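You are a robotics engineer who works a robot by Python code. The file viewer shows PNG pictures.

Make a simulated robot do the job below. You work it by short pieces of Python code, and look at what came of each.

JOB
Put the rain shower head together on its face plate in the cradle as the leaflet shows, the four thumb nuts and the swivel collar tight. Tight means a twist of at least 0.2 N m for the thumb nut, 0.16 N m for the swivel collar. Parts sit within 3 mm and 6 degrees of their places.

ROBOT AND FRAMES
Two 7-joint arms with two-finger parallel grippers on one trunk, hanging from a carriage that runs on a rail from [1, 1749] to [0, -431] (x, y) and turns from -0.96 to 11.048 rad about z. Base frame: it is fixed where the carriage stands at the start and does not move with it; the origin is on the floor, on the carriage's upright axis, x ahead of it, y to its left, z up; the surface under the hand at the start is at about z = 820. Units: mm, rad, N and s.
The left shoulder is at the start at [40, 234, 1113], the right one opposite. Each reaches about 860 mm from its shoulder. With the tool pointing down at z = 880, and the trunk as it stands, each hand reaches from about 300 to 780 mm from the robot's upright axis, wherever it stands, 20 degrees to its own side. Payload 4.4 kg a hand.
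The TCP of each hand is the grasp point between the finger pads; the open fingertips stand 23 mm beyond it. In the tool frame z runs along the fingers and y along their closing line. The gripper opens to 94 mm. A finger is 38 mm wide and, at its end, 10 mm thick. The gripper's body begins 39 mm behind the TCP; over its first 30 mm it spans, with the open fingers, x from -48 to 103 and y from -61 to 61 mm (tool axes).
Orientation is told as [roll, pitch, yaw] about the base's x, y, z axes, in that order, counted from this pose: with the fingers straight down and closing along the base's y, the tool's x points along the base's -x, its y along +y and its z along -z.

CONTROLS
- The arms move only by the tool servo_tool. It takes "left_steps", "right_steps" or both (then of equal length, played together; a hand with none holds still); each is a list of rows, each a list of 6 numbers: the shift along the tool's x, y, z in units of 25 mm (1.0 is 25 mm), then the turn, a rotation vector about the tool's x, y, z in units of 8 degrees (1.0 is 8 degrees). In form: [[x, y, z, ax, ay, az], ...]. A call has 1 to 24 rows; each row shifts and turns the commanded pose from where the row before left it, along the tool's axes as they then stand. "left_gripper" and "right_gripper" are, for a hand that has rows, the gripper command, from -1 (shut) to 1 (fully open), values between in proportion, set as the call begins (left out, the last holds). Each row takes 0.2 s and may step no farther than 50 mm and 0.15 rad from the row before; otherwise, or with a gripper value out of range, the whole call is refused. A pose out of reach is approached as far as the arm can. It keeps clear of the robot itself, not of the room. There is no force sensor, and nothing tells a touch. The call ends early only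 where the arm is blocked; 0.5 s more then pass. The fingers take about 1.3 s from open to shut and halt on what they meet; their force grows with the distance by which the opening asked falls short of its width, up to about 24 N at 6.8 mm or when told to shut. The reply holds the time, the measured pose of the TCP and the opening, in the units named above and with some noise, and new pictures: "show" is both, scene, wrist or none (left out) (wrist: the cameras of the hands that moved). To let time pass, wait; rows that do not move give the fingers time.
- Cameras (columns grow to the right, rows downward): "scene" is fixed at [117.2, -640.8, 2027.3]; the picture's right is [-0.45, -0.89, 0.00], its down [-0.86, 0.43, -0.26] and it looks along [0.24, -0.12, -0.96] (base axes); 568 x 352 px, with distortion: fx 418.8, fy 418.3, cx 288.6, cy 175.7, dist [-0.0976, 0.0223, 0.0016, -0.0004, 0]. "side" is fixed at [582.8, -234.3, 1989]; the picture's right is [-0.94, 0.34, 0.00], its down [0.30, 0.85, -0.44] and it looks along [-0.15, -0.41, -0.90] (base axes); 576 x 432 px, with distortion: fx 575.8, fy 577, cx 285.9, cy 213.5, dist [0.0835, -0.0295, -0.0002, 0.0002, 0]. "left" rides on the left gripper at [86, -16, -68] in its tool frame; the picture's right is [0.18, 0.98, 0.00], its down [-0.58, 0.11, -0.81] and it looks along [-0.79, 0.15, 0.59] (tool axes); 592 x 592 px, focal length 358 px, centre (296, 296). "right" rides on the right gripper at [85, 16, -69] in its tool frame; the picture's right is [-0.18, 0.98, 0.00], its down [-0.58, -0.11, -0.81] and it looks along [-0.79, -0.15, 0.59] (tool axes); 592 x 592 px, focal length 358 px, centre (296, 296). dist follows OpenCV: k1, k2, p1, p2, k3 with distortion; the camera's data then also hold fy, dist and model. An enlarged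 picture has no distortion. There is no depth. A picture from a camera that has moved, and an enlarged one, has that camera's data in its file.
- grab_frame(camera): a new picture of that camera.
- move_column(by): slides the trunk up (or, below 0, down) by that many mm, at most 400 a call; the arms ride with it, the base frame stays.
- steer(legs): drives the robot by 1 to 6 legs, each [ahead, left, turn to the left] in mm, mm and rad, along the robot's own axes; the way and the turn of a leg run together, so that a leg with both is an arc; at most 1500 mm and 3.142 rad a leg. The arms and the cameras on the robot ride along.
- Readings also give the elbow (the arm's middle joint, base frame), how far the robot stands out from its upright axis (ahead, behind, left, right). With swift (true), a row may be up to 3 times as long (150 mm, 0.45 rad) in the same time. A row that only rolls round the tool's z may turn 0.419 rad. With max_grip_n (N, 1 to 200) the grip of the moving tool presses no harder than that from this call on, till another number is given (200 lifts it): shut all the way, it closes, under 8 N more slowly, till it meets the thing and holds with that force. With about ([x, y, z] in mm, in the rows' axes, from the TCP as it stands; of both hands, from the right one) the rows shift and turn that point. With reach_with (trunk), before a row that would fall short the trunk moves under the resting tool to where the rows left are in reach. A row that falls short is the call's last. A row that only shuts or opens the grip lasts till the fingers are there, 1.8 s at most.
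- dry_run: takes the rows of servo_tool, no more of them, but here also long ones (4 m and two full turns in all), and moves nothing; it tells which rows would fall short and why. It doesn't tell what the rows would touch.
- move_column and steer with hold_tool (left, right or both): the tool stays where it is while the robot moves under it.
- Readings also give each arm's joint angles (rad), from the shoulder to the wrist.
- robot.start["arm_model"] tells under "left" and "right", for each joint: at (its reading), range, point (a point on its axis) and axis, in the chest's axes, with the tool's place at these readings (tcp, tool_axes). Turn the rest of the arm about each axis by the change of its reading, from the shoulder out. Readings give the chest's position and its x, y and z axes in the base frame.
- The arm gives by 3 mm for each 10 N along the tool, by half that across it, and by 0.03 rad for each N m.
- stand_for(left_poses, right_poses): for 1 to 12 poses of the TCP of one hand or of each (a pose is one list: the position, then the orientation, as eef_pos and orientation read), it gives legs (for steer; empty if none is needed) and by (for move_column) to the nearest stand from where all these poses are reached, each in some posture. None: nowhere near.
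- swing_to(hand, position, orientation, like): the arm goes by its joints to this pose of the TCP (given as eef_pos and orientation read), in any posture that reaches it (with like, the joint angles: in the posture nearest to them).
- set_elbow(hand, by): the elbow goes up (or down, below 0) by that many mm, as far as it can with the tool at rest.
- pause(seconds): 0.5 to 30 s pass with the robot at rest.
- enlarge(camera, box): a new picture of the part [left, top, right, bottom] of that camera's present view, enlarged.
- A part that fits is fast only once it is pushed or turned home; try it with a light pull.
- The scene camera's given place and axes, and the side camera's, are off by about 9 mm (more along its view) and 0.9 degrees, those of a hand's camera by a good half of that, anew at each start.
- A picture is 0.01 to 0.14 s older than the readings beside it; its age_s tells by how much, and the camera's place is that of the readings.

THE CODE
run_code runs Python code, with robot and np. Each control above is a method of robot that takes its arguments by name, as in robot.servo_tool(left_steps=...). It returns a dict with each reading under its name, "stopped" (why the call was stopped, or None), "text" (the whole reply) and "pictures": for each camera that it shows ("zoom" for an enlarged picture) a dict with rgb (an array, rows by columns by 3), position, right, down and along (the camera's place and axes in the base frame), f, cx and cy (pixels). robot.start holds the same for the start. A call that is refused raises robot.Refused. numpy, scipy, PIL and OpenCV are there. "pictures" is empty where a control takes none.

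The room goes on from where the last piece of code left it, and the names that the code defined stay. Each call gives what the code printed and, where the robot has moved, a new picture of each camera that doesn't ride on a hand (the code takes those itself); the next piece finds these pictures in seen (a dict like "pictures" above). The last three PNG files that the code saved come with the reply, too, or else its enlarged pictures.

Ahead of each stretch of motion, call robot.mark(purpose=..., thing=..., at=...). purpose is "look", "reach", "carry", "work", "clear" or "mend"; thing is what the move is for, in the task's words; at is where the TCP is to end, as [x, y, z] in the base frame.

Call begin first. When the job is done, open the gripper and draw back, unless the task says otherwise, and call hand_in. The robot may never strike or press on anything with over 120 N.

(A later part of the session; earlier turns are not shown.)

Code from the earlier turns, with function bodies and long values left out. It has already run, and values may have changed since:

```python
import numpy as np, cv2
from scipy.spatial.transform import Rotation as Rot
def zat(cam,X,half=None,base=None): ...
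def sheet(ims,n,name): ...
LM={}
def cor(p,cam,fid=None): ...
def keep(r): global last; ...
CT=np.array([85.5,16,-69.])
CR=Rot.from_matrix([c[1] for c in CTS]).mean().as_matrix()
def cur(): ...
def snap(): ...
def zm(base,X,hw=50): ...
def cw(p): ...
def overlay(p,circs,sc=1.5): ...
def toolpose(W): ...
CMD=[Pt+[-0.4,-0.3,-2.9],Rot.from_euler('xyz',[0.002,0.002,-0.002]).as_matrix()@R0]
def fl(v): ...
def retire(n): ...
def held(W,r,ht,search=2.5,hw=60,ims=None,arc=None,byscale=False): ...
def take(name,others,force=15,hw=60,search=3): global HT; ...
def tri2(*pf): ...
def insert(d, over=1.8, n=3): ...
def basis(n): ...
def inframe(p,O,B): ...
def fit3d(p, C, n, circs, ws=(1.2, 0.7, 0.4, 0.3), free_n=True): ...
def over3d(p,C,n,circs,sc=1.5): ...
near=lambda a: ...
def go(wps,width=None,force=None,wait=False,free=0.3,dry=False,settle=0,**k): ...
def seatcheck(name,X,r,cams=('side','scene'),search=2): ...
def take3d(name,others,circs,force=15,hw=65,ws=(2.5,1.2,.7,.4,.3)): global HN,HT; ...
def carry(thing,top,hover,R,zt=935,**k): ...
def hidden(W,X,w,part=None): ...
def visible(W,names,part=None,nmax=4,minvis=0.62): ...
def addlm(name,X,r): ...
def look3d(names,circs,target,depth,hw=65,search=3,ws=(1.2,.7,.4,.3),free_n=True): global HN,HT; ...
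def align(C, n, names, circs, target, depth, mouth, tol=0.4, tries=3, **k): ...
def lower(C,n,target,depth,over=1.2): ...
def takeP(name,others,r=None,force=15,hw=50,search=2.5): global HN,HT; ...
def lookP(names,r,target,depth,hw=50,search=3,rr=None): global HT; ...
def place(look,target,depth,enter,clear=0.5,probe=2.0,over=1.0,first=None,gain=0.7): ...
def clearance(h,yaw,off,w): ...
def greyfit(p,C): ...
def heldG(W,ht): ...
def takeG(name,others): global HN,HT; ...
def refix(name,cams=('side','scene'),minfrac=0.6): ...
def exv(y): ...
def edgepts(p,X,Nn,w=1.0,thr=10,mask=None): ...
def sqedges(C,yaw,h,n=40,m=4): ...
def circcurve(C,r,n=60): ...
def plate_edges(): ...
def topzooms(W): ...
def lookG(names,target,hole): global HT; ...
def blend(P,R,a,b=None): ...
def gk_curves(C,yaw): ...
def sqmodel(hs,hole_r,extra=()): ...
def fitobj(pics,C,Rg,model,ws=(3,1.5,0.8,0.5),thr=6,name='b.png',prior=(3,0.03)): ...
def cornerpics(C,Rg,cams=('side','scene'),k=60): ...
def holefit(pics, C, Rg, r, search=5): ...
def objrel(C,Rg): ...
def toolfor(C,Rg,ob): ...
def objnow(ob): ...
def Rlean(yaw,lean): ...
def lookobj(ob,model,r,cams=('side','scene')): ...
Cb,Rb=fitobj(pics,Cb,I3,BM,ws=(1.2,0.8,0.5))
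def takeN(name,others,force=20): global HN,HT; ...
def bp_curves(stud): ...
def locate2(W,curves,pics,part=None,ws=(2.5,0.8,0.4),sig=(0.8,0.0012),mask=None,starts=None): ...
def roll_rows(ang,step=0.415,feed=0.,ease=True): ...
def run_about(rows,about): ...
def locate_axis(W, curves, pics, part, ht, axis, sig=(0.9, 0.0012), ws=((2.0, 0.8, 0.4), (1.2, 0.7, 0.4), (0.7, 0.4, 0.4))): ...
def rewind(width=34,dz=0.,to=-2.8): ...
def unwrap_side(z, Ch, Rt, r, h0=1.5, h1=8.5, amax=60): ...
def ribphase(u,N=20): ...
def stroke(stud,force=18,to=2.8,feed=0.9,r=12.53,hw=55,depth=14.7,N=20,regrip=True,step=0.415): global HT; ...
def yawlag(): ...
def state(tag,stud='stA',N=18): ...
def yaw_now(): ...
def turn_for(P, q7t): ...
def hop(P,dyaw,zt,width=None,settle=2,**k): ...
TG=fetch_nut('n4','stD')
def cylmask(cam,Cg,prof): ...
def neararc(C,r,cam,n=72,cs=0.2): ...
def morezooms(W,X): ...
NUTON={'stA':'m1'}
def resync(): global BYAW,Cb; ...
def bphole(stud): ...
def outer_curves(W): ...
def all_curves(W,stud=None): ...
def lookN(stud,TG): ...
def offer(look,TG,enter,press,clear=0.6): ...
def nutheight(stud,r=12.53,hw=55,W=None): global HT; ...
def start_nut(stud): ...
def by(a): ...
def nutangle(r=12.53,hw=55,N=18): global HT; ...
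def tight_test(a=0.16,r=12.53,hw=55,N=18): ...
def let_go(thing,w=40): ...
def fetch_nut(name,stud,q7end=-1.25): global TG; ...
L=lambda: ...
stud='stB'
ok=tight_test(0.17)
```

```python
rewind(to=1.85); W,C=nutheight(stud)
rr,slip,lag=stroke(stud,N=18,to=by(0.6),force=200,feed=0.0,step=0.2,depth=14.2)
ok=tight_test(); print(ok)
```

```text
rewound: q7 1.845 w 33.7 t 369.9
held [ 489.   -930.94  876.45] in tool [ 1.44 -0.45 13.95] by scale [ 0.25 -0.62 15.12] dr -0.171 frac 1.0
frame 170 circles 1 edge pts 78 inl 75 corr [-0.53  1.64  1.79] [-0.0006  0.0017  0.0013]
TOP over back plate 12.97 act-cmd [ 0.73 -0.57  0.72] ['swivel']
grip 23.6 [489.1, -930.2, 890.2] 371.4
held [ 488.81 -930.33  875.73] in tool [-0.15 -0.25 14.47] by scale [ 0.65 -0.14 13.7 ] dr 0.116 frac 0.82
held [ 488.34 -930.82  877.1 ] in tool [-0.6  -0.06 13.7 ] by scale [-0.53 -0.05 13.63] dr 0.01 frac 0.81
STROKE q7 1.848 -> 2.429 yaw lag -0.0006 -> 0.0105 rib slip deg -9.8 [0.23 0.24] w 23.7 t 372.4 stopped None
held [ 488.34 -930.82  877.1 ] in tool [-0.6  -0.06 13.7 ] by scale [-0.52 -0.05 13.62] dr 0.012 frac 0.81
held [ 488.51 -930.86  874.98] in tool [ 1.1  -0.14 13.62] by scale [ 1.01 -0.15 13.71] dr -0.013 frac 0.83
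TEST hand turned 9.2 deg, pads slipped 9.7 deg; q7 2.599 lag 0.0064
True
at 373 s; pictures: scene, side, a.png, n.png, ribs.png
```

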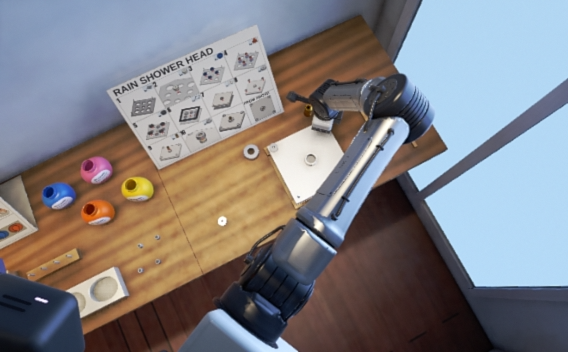

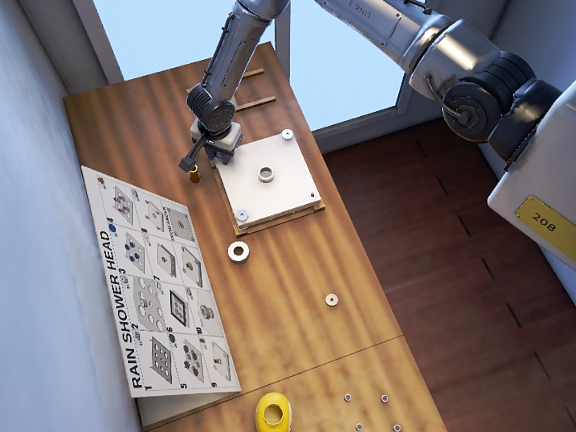

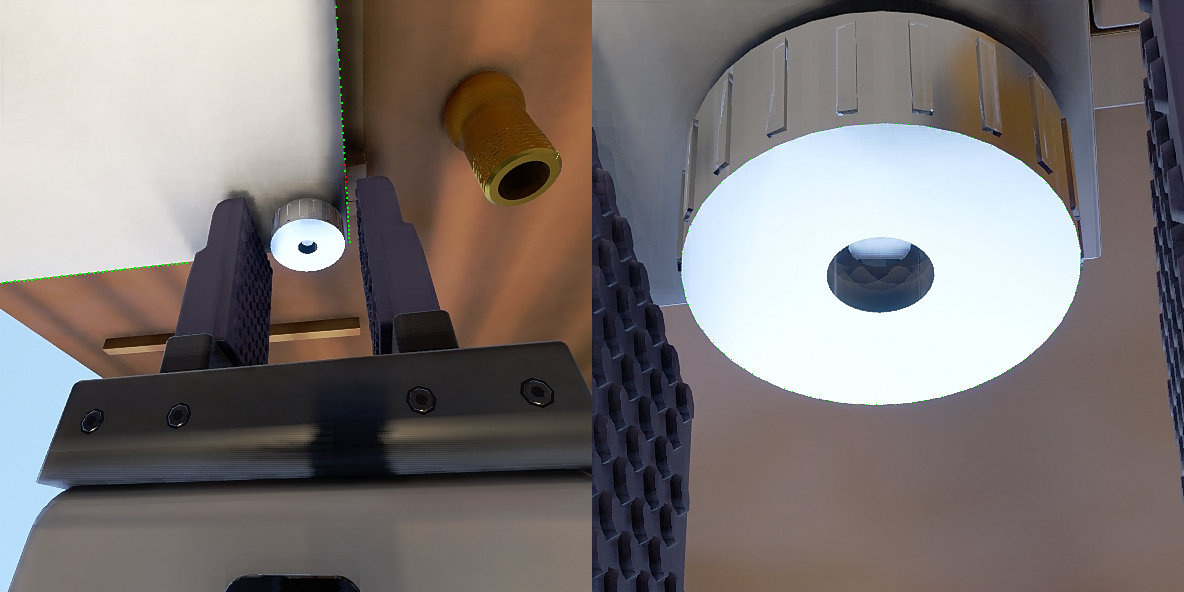

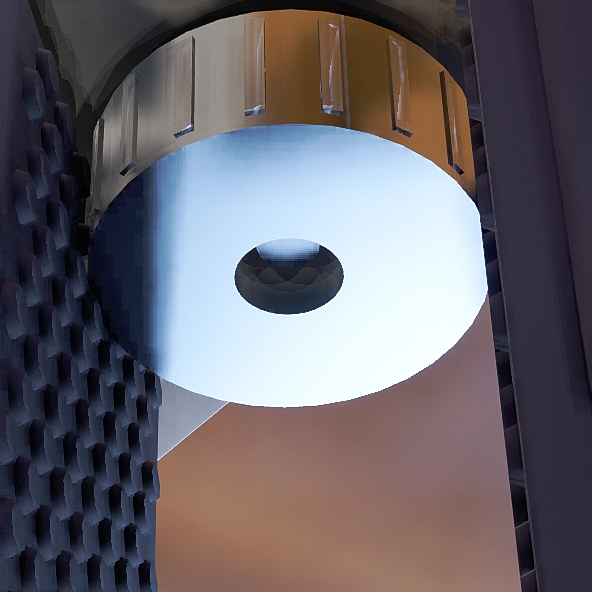

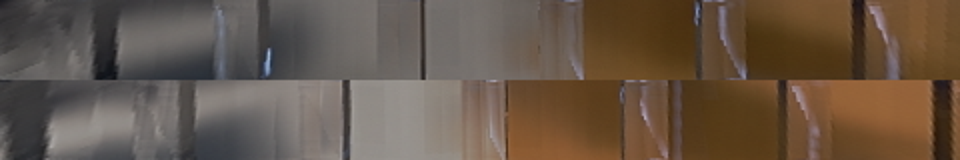

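```python
addlm('m3',[*LM[stud][:2],Cb[2]+12.9],12.53); NUTON[stud]='m3'
MARKS=['collar','swivel','hubS','m1','m2','m3']
print(LM['n3'],LM['stC'],last['right_joint angles'],yaw_now())
for P in (LM['n3']+[0,0,16],LM['stC']+[0,0,25],LM['swivel']+[0,0,5],LM['hubS']+[0,0,35],LM['collar']):
    print(P.round(1),turn_for(P,-1.9))
```

```text
[ 370.7563 -544.6443  833.217 ] [ 328.5574 -770.3409  874.1914] [0.188, 1.695, -1.194, 1.607, 1.74, -0.572, 2.599] -2.3044474625168974
[ 370.8 -544.6  849.2] (np.float64(5.743316693167099), array([ 0.3224,  1.0155, -1.1187,  2.1731,  0.7089, -1.3701,  1.2443]))
[ 328.6 -770.3  899.2] (np.float64(5.701004194906709), array([ 0.2817,  1.7077, -1.4461,  2.3032,  0.6587, -0.7019,  1.202 ]))
[ 555.6 -919.7  875.3] (np.float64(4.438017438026066), array([ 0.3079,  1.5206, -1.1017,  1.3796,  1.6957, -0.7853, -0.061 ]))
[ 408.  -849.8  915.2] (np.float64(5.12929391053965), array([ 0.2454,  1.8046, -1.3111,  2.0376,  1.208 , -0.5369,  0.6303]))
[ 519.4 -709.3  841.3] (np.float64(5.170465503839852), array([ 0.4262,  1.3001, -1.1219,  1.7592,  1.1324, -0.984 ,  0.6715]))
at 373 s; pictures: none, as the robot has not moved
```

```python
blend(*toolpose(snap()),0.5); let_go('thumb nut')
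fetch_nut('n3','stC',q7end=-1.9)
L=lambda: lookN('stC',TG)
W,C,n=L()
```

```text
grip 39.9 [487.9, -931.8, 888.6] 374.1
turn 5.71 joints at the stud [ 0.28  1.71 -1.45  2.3   0.66 -0.7   1.2 ]
25 rows; err [ 2.1 -0.1  1.4] [ 0.007  0.001 -0.003] t 379.6 w 39.9 q [0.365, 1.019, -1.182, 2.154, 0.709, -1.332, 1.016]
frame 176 n 1 corr [-0.73  0.39 -0.41] [0.     0.0002 0.0001] maxres 0.9
nut in tool [ 1.41  0.33 16.96]
fit: pts 359 inl 356 C [ 408.23 -849.68  864.06] rot [-0.0001  0.0003 -0.0025]
back plate moved [ 0.18  0.12 -0.11]
studs: n 2 [-0.3925  0.554  -0.0024]
steps: meas-cmd [0.9 0.6 0.5] w 39.9 t 380.2
grip 23.7 [371.5, -544.6, 848.6] 381.4
held [ 371.85 -544.42  833.22] in tool [-0.37 -0.12 15.38] by scale [-0.5  -0.14 15.5 ] dr -0.018 frac 0.85
shift [ 1.2   0.27 -0.12] act-cmd [0.68 0.16 0.47]
26 rows; err [-1.3 -1.  -0.1] [ 0.004  0.003 -0.003] t 386.8 w 23.7 q [0.262, 1.696, -1.436, 2.293, 0.646, -0.695, -1.915]
frame 178 circles 0 edge pts 92 inl 90 corr [-0.55 -0.04  0.67] [-0.0006  0.0004  0.0003]
held [ 326.98 -771.14  892.21] in tool [-0.47 -0.16 15.5 ] by scale [-0.41 -0.15 15.45] dr 0.008 frac 0.82
[] top-target [-1.95 -0.99 15.14] act-cmd [-1.51 -0.79  0.66]
at 387 s; pictures: scene, side, b.png, g.png, a.png
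```

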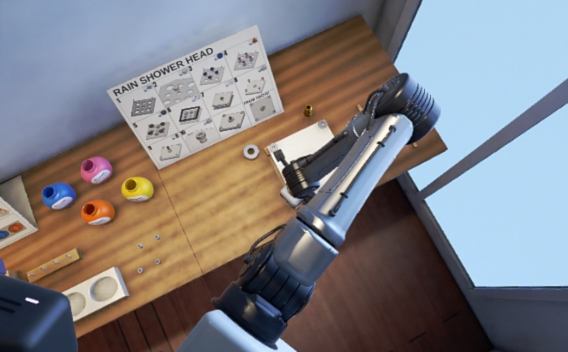

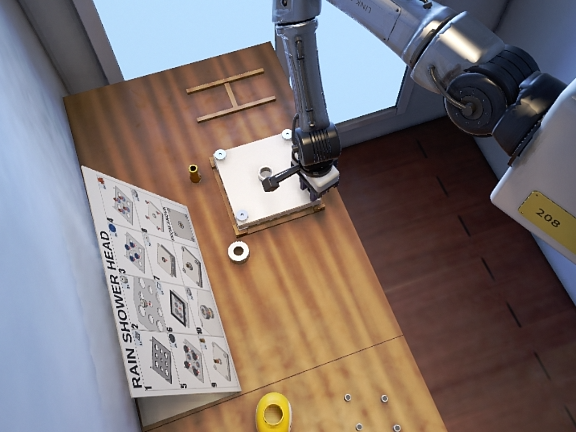

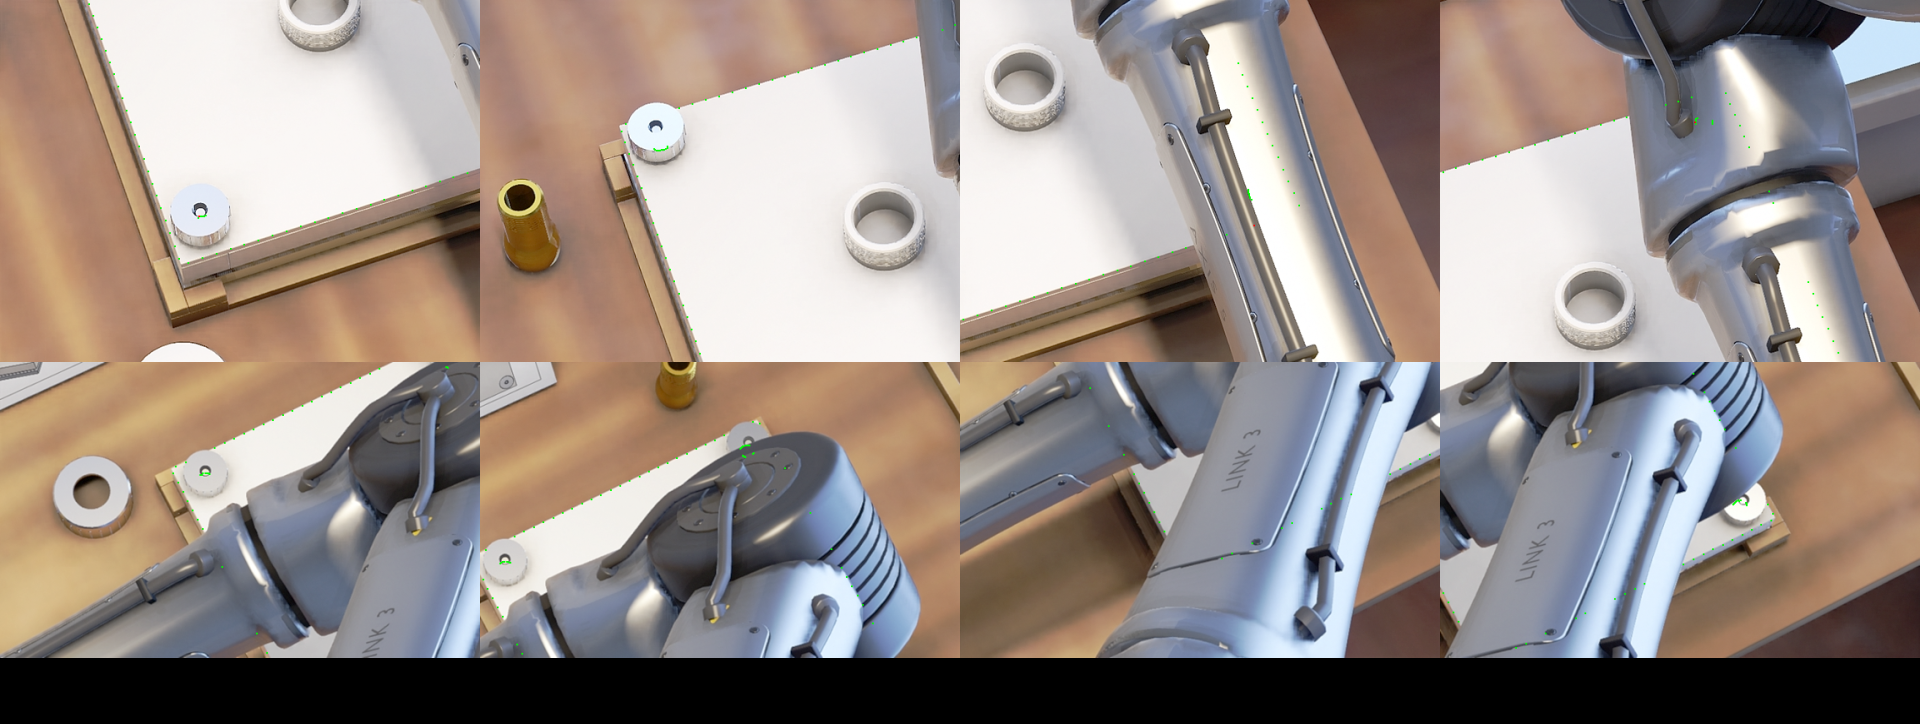

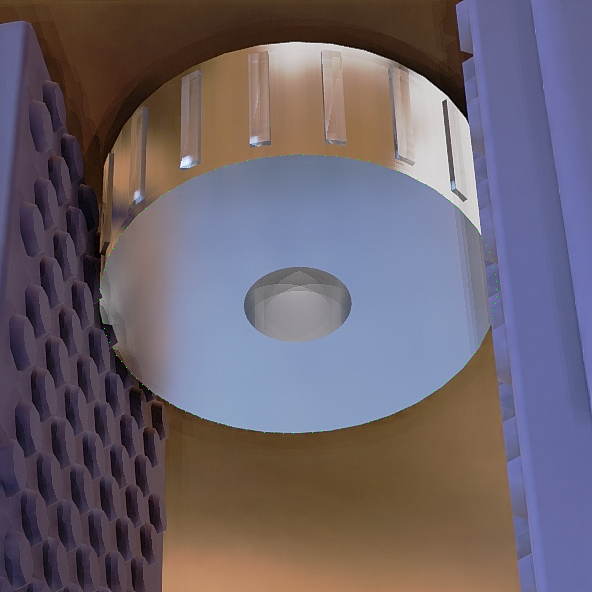

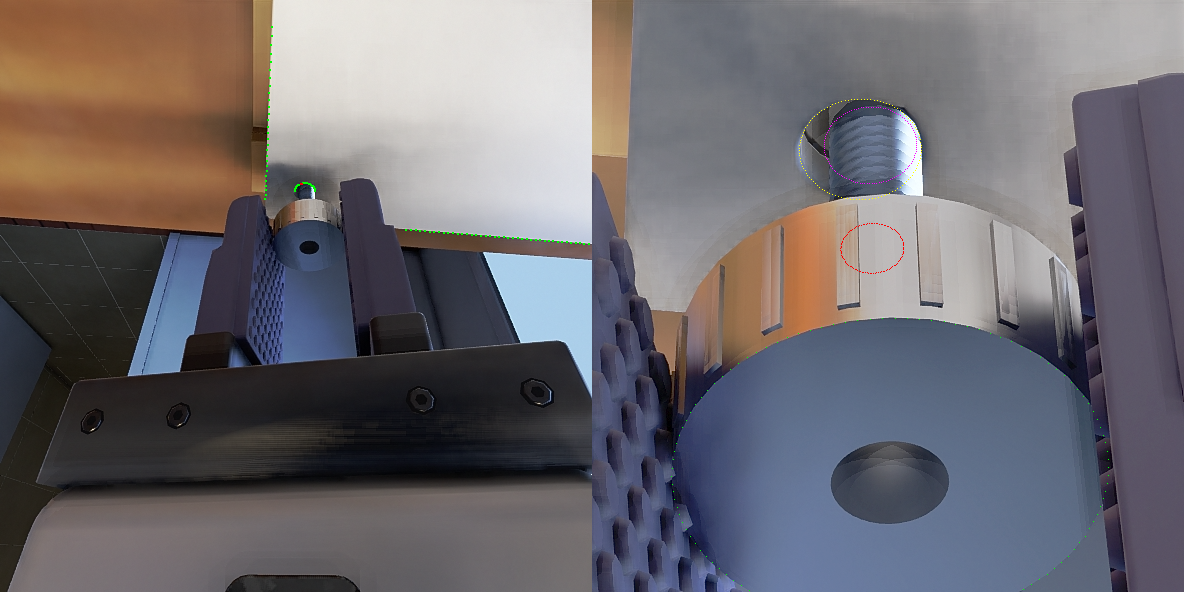

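```python
q=cw(W); rt=np.array(q['right']); rt[2]=0; rt/=np.linalg.norm(rt); tc=q['position']-LM['stC']; tc[2]=0; tc/=np.linalg.norm(tc)
LM['stC']=LM['stC']+0.25*rt+0.2*tc; TG=np.array([*LM['stC'][:2],Cb[2]+12.9]); print(TG)
W,C,n=offer(L,TG,10,2.7)
```

```text
[ 329.1475 -770.3675  877.069 ]
frame 179 circles 0 edge pts 92 inl 91 corr [-0.54 -0.04  0.68] [-0.0006  0.0004  0.0003]
held [ 326.99 -771.14  892.21] in tool [-0.46 -0.15 15.5 ] by scale [-0.4  -0.14 15.44] dr 0.009 frac 0.81
[] top-target [-2.16 -0.77 15.14] act-cmd [-1.5  -0.78  0.66]
steps: meas-cmd [0.  0.2 0.6] w 23.7 t 387.7
frame 180 circles 0 edge pts 83 inl 82 corr [-0.42 -0.12  0.03] [-0.0003  0.0001  0.0004]
held [ 328.83 -770.19  888.44] in tool [-0.46 -0.16 15.5 ] by scale [-0.42 -0.15 15.46] dr 0.006 frac 0.81
[] top-target [-0.32  0.18 11.37] act-cmd [-0.38  0.04  0.64]
steps: meas-cmd [-1.7 -0.6  0. ] w 23.8 t 388.8
frame 181 circles 0 edge pts 63 inl 63 corr [-0.2   0.38  0.2 ] [-0.0005  0.0001 -0.0005]
held [ 327.17 -770.56  879.72] in tool [-0.64 -0.18 15.51] by scale [-0.46 -0.15 15.34] dr 0.025 frac 0.79
[] top-target [-1.98 -0.19  2.65] act-cmd [-1.87 -0.21  0.26]
at 389 s; pictures: scene, side, a.png
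```

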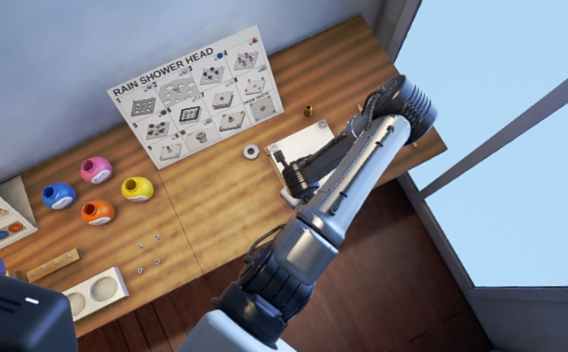

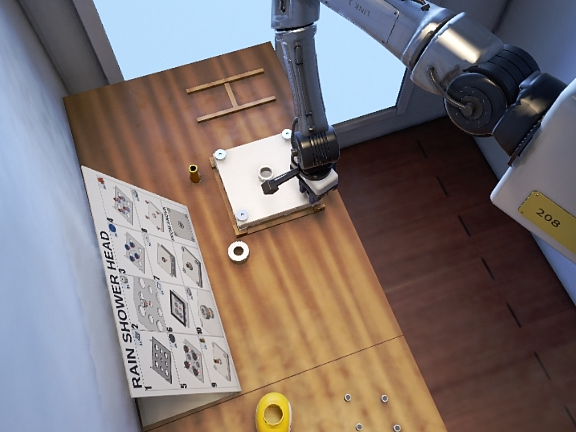

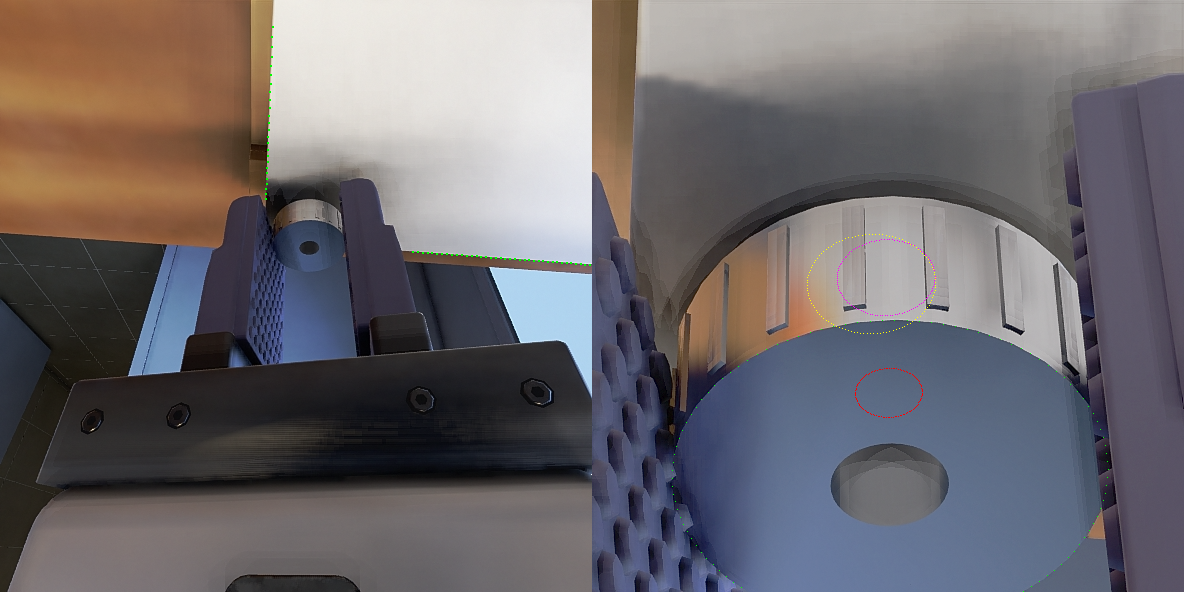

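```python
W,C=nutheight('stC'); print(C, toolpose(W)[0], cur()[0], CMD[0])
ims=[]
for cam in('side','scene'):
    z=zat(cam,LM['stC']); ims.append(overlay(cor(z,cam),[(TG+[0,0,3.5],12.53)],1))
sheet(ims,2,'b.png')
```

```text
held [ 327.39 -770.94  879.5 ] in tool [-0.64 -0.18 15.51] by scale [-0.47 -0.15 15.34] dr 0.024 frac 0.81
frame 182 circles 0 edge pts 64 inl 64 corr [1.52 0.37 1.84] [-0.0007  0.0002 -0.0007]
TOP over back plate 17.35 act-cmd [-0.15 -0.22  1.91] []
[ 329.0492 -770.547   881.5202] [ 329.5997 -770.6174  896.8623] [ 328.1 -771.   895. ] [ 329.754  -770.4024  894.9541]
at 389 s; pictures: a.png, b.png
```

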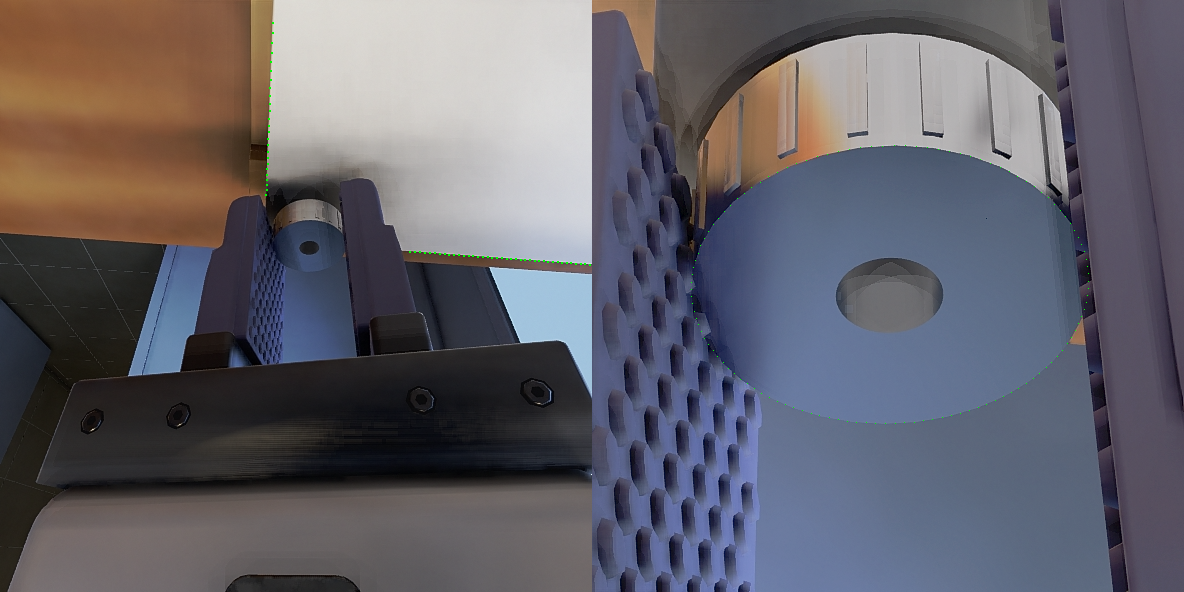

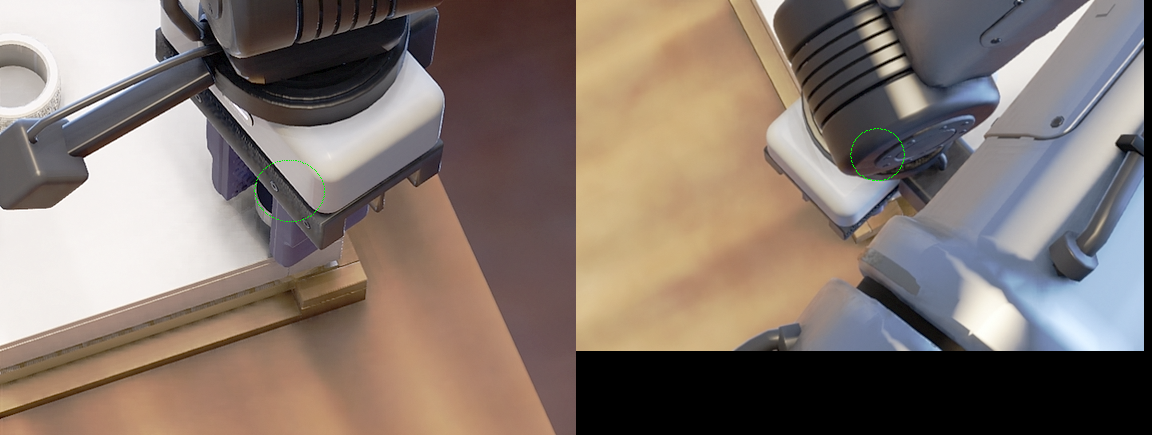

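```python
stud='stC'
hs=[start_nut(stud)]; print(hs)
```

```text
first stroke 4.76 [0.489, 1.663, -1.655, 2.264, 0.654, -0.714, 2.812] None
held [ 328.42 -771.28  880.56] in tool [-0.66 -0.19 15.34] by scale [-0.48 -0.17 15.18] dr 0.024 frac 0.79
frame 183 circles 0 edge pts 105 inl 94 corr [ 0.7   0.5  -0.62] [ 0.0008  0.     -0.0003]
TOP over back plate 15.86 act-cmd [-0.12 -0.16  1.41] []
steps: meas-cmd [-0.7 -0.6  1.1] w 23.7 t 392.1
rewound: q7 -2.787 w 33.4 t 396.2
held [ 327.34 -772.29  877.82] in tool [-3.98 -1.15 15.17] by scale [-2.38 -0.92 13.68] dr 0.224 frac 1.0
frame 184 circles 0 edge pts 106 inl 91 corr [1.04 0.05 1.75] [ 0.0028 -0.0005 -0.002 ]
TOP over back plate 16.66 act-cmd [ 1.49  1.29 -0.29] []
[0.094, 1.658, -1.288, 2.26, 0.609, -0.695, -2.787]
[np.float64(16.65994452359746)]
at 396 s; pictures: scene, side, a.png
```

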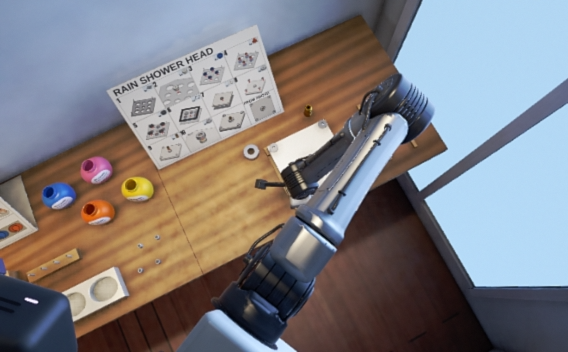

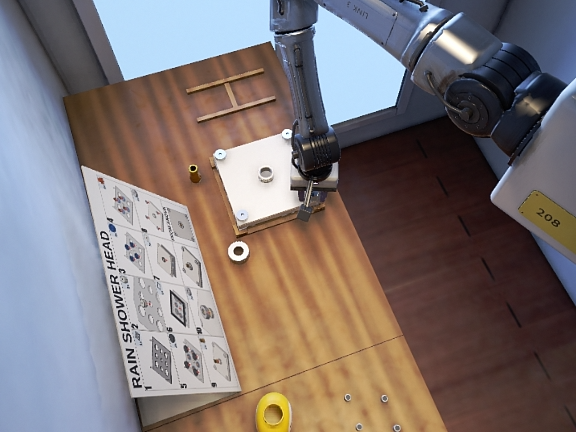

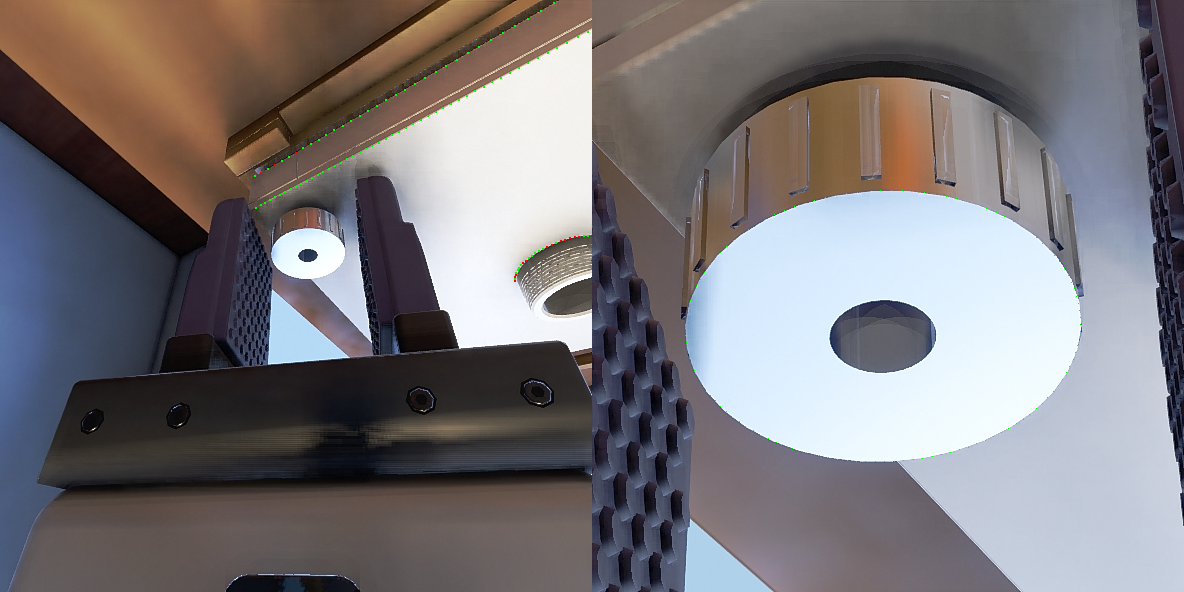

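```python
tot=4.76
for i in range(2):
    a=2.85-last['right_joint angles'][6]
    rr,slip,lag=stroke(stud,N=18,to=2.85); tot+=a
    if abs(slip)>4 or rr['stopped']: print('resistance'); break
    rewind(to=-2.88); W,C=nutheight(stud); hs.append(C[2]-Cb[2])
print(np.round(hs,2),tot,last['right_elbow'],last['right_joint angles'])
```

```text
grip 24.0 [328.8, -770.6, 892.7] 397.8
held [ 328.87 -770.43  878.31] in tool [ 0.18 -0.06 14.39] by scale [-0.31 -0.13 14.87] dr -0.071 frac 0.82
held [ 329.65 -772.98  878.33] in tool [-0.64 -0.16 14.87] by scale [-0.17 -0.1  14.42] dr 0.067 frac 0.82
STROKE q7 -2.779 -> 2.815 yaw lag 0.0029 -> -0.0003 rib slip deg 0.2 [0.22 0.21] w 24.0 t 401.3 stopped None
rewound: q7 -2.834 w 34.0 t 405.3
held [ 327.81 -772.45  878.13] in tool [-1.73  0.85 14.88] by scale [ 0.21  1.09 13.03] dr 0.279 frac 1.0
frame 187 circles 0 edge pts 110 inl 92 corr [ 0.66 -0.24  0.22] [ 0.0025 -0.0021 -0.0045]
TOP over back plate 15.75 act-cmd [ 0.22  0.88 -1.68] []
grip 23.9 [328.3, -770.6, 893.8] 406.9
held [ 328.8  -769.34  879.6 ] in tool [ 1.37  0.06 14.2 ] by scale [ 0.12 -0.11 15.42] dr -0.179 frac 0.9
held [ 327.93 -770.98  877.78] in tool [-0.23 -0.18 15.42] by scale [ 0.05 -0.14 15.14] dr 0.041 frac 0.81
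STROKE q7 -2.834 -> 2.796 yaw lag 0.0019 -> -0.0013 rib slip deg 1.0 [0.22 0.2 ] w 23.8 t 410.5 stopped None
rewound: q7 -2.826 w 34.0 t 414.6
held [ 328.4  -770.86  877.48] in tool [-1.73 -0.2  15.42] by scale [-1.2  -0.13 14.91] dr 0.075 frac 0.99
frame 190 circles 0 edge pts 111 inl 105 corr [ 0.56 -0.21  1.42] [ 0.002  -0.0009 -0.0015]
TOP over back plate 15.05 act-cmd [ 0.97  2.   -0.76] []
[16.66 15.75 15.05] 16.081 [307.9, -953.7, 1324.7] [-0.002, 1.67, -1.201, 2.267, 0.604, -0.682, -2.826]
at 415 s; pictures: scene, side, ribs.png, a.png
```

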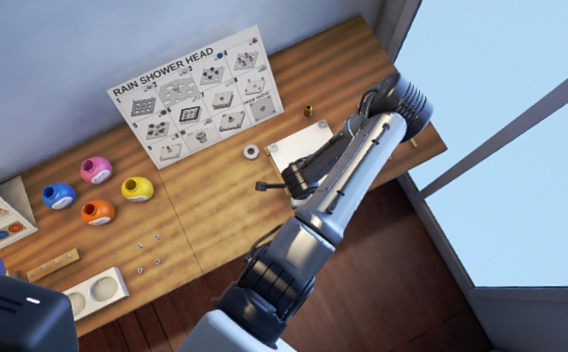

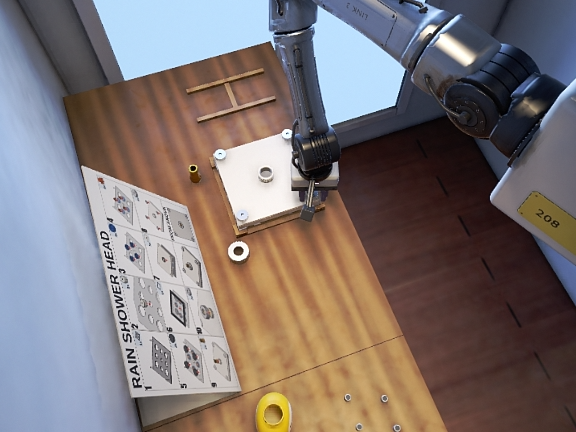

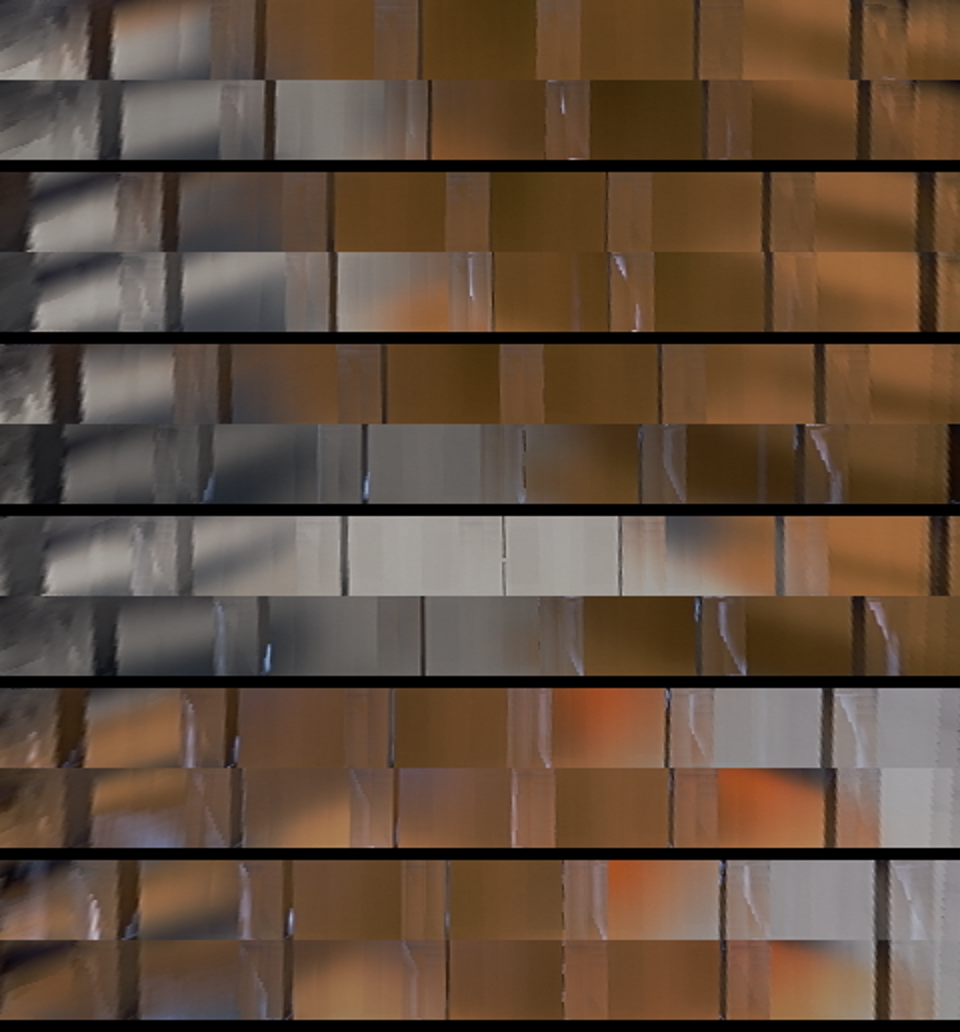

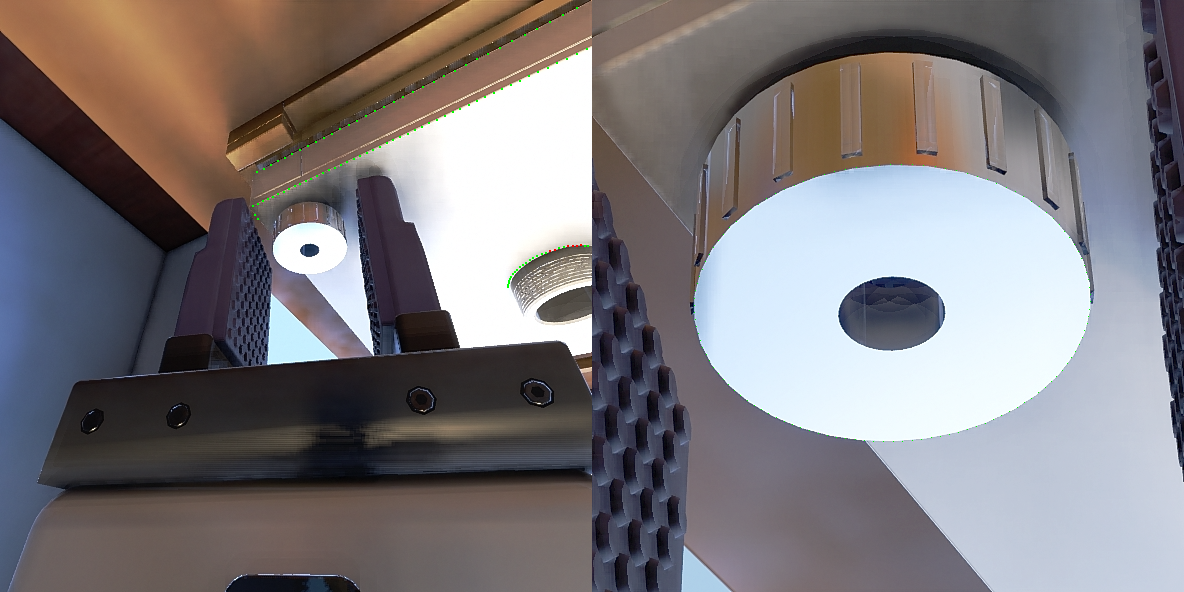

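```python
a=2.88-last['right_joint angles'][6]
rr,slip,lag=stroke(stud,N=18,to=2.88); tot+=a
if abs(slip)>4 or rr['stopped']: print('resistance')
else:
    rewind(to=-2.92); W,C=nutheight(stud); hs.append(C[2]-Cb[2])
print(np.round(hs,2),tot,last['right_elbow'],last['right_joint angles'])
```

```text
grip 23.9 [329.1, -770.5, 893.3] 416.3
held [ 328.89 -770.64  878.54] in tool [-0.18 -0.14 14.76] by scale [-0.19 -0.14 14.77] dr -0.001 frac 0.88
held [ 327.95 -770.7   876.53] in tool [-0.19 -0.12 14.77] by scale [-0.26 -0.13 14.84] dr -0.01 frac 0.79
STROKE q7 -2.824 -> 2.822 yaw lag -0.0041 -> -0.0043 rib slip deg 0.7 [0.23 0.22] w 23.9 t 419.7 stopped None
rewound: q7 -2.857 w 34.2 t 423.8
held [ 328.31 -771.95  876.73] in tool [ 0.11 -0.98 14.76] by scale [ 0.64 -0.9  14.25] dr 0.077 frac 1.0
frame 193 circles 0 edge pts 110 inl 92 corr [0.66 0.6  1.26] [ 0.0024 -0.0021 -0.0048]
TOP over back plate 14.08 act-cmd [ 1.48  0.68 -1.36] []
[16.66 15.75 15.05 14.08] 21.787 [309.2, -954.2, 1323.0] [-0.035, 1.676, -1.173, 2.264, 0.599, -0.675, -2.857]
at 424 s; pictures: scene, side, ribs.png, a.png
```

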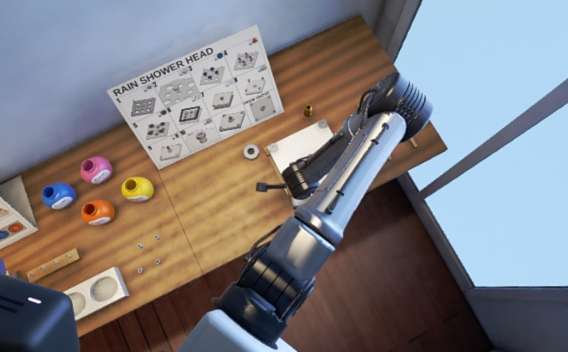

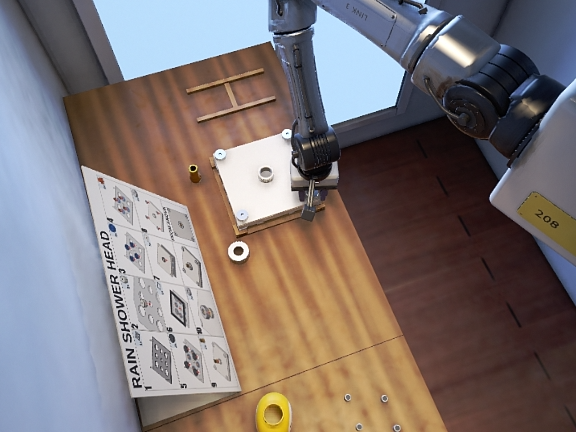

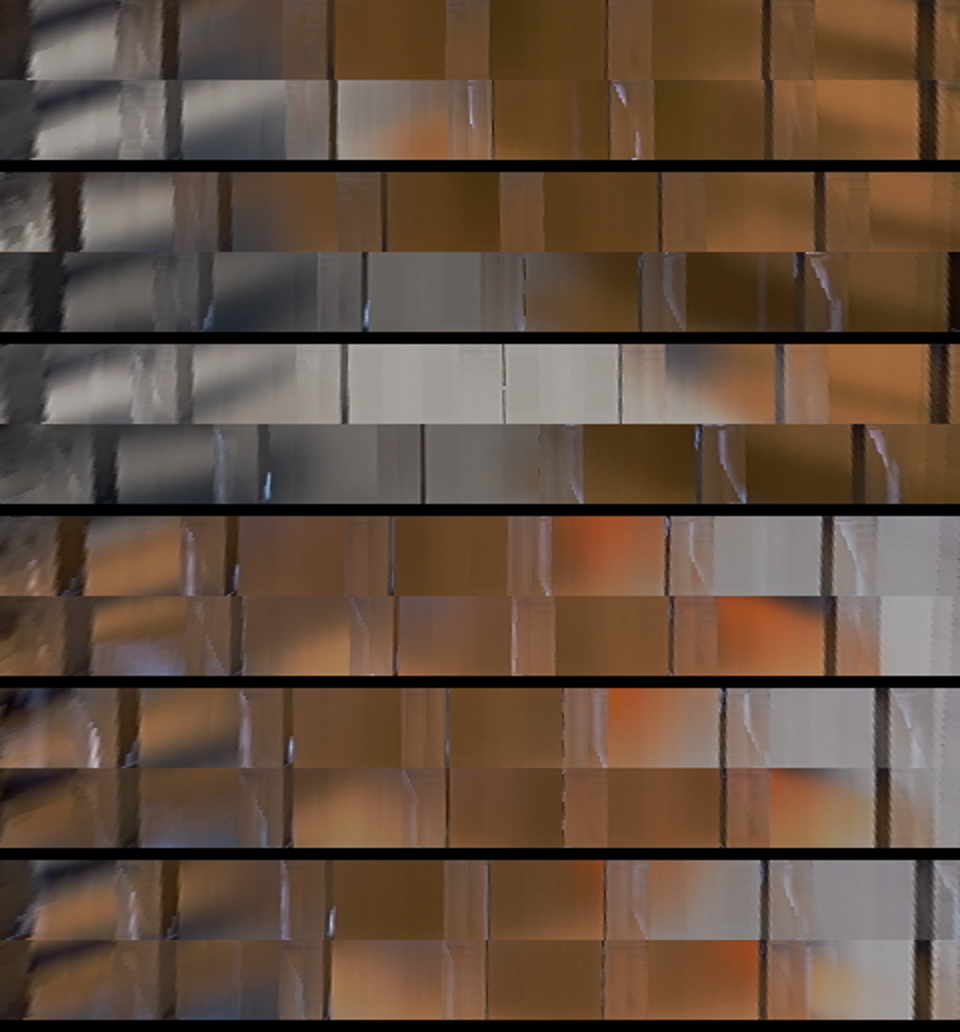

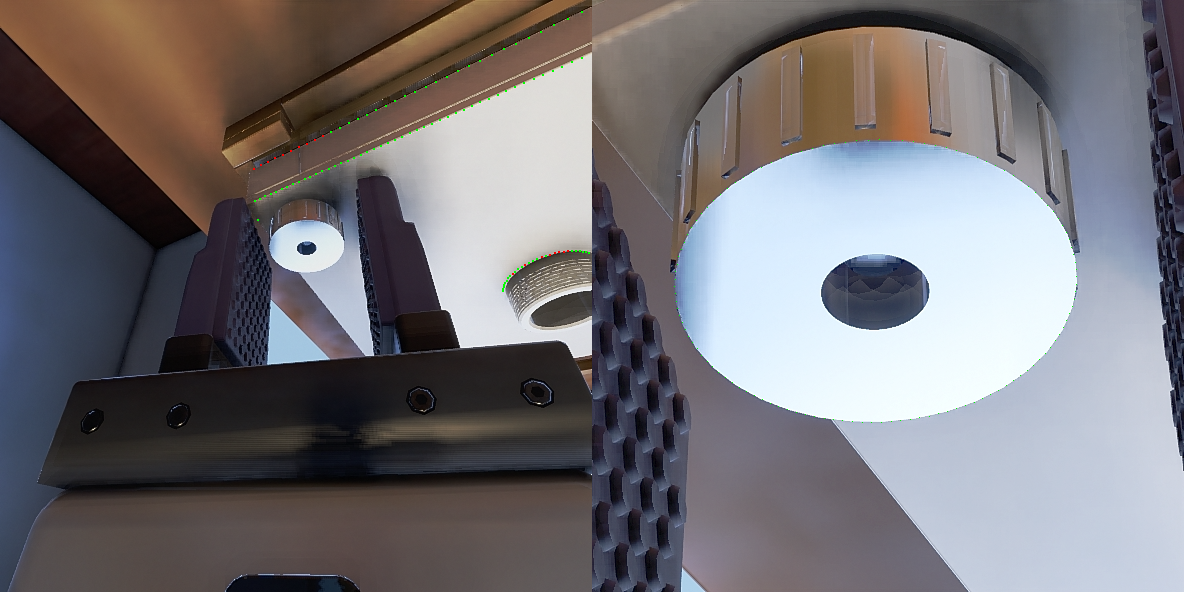

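```python
rr,slip,lag=stroke(stud,N=18,to=by(5.65),force=200,feed=0.7); tot+=5.65
ok=tight_test(); print(ok)
W,C=nutheight(stud)
```

```text
grip 24.0 [330.2, -771.5, 893.2] 425.2
held [ 330.27 -771.4   878.64] in tool [ 0.15 -0.   14.56] by scale [-0.57 -0.1  15.26] dr -0.102 frac 0.79
held [ 329.25 -770.12  878.14] in tool [-0.65 -0.08 15.26] by scale [-0.57 -0.06 15.18] dr 0.012 frac 0.88
STROKE q7 -2.848 -> 2.724 yaw lag -0.0031 -> 0.0017 rib slip deg -4.2 [0.22 0.18] w 23.4 t 428.6 stopped None
held [ 329.25 -770.12  878.14] in tool [-0.65 -0.08 15.26] by scale [-0.55 -0.06 15.16] dr 0.014 frac 0.88
held [ 329.17 -770.01  878.34] in tool [-0.64 -0.08 15.16] by scale [-0.96 -0.12 15.47] dr -0.045 frac 0.82
TEST hand turned 9.2 deg, pads slipped 7.6 deg; q7 2.88 lag -0.0013
True
held [ 329.19 -770.33  878.03] in tool [-0.96 -0.12 15.47] by scale [-0.97 -0.12 15.48] dr -0.001 frac 0.79
frame 198 circles 0 edge pts 106 inl 98 corr [-0.05 -0.07  0.01] [ 0.0016 -0.0005 -0.0008]
TOP over back plate 13.72 act-cmd [ 1.66  1.97 -0.1 ] []
at 430 s; pictures: scene, side, n.png, ribs.png, a.png
```

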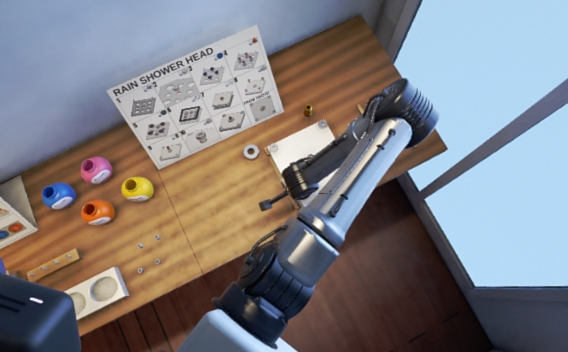

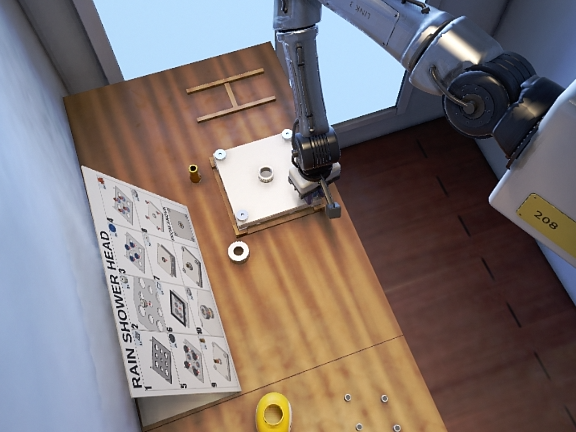

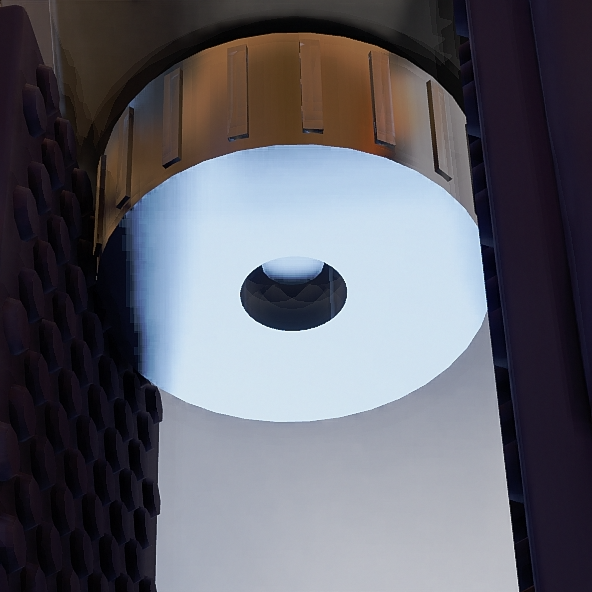

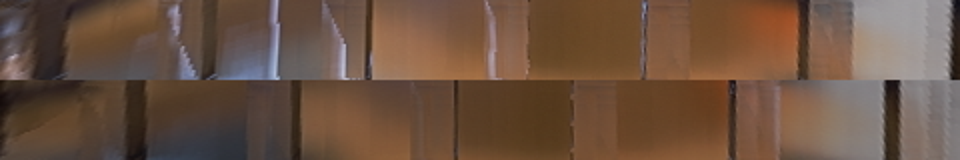

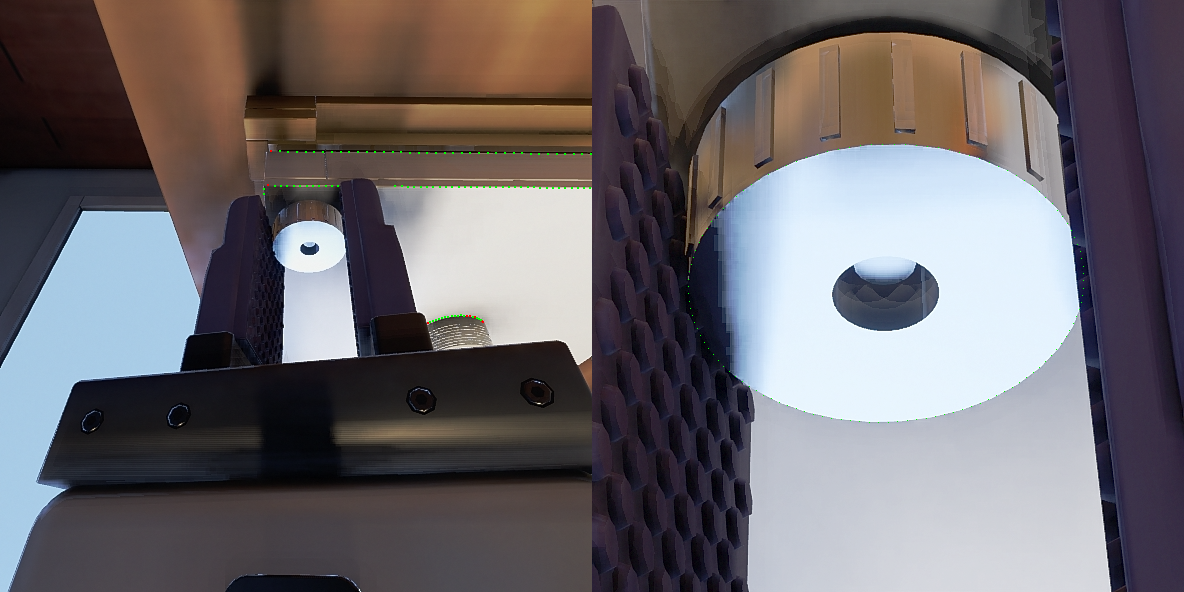

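```python
g=robot.grab_frame(camera='right'); print(g.keys()); print(g['text'])
for i in range(4): print(yawlag())
```

```text
dict_keys(['stopped', 'text', 'taken', 'pictures'])
taken
-0.0013
-0.0013
-0.0013
-0.0013
at 430 s; pictures: none, as the robot has not moved
```

```python
def avgpose(n=16):
    Ps=[];Rs=[]
    for i in range(n):
        p=robot.grab_frame(camera='right')['pictures']['right']
        Rc=np.array([p['right'],p['down'],p['along']],float).T; Rt=Rc@CR.T; Pt=np.array(p['position'])-Rt@CT
        Ps.append(Pt); Rs.append(Rot.from_matrix(Rt@CMD[1].T).as_rotvec())
    Ps=np.array(Ps);Rs=np.array(Rs); print('pos-cmd',(Ps.mean(0)-CMD[0]).round(2),'sd',Ps.std(0).round(2),'rot',Rs.mean(0).round(4),'sd',Rs.std(0).round(4)); return Ps.mean(0),Rs.mean(0)
A0=avgpose(20)
Wb=snap(); zb=zm(Wb,LM['hubS'],60)
```

```text
pos-cmd [-0.06  0.46 -2.02] sd [0. 0. 0.] rot [ 0.0005 -0.0007 -0.0016] sd [0. 0. 0.]
at 430 s; pictures: 1590_zoom.png
```

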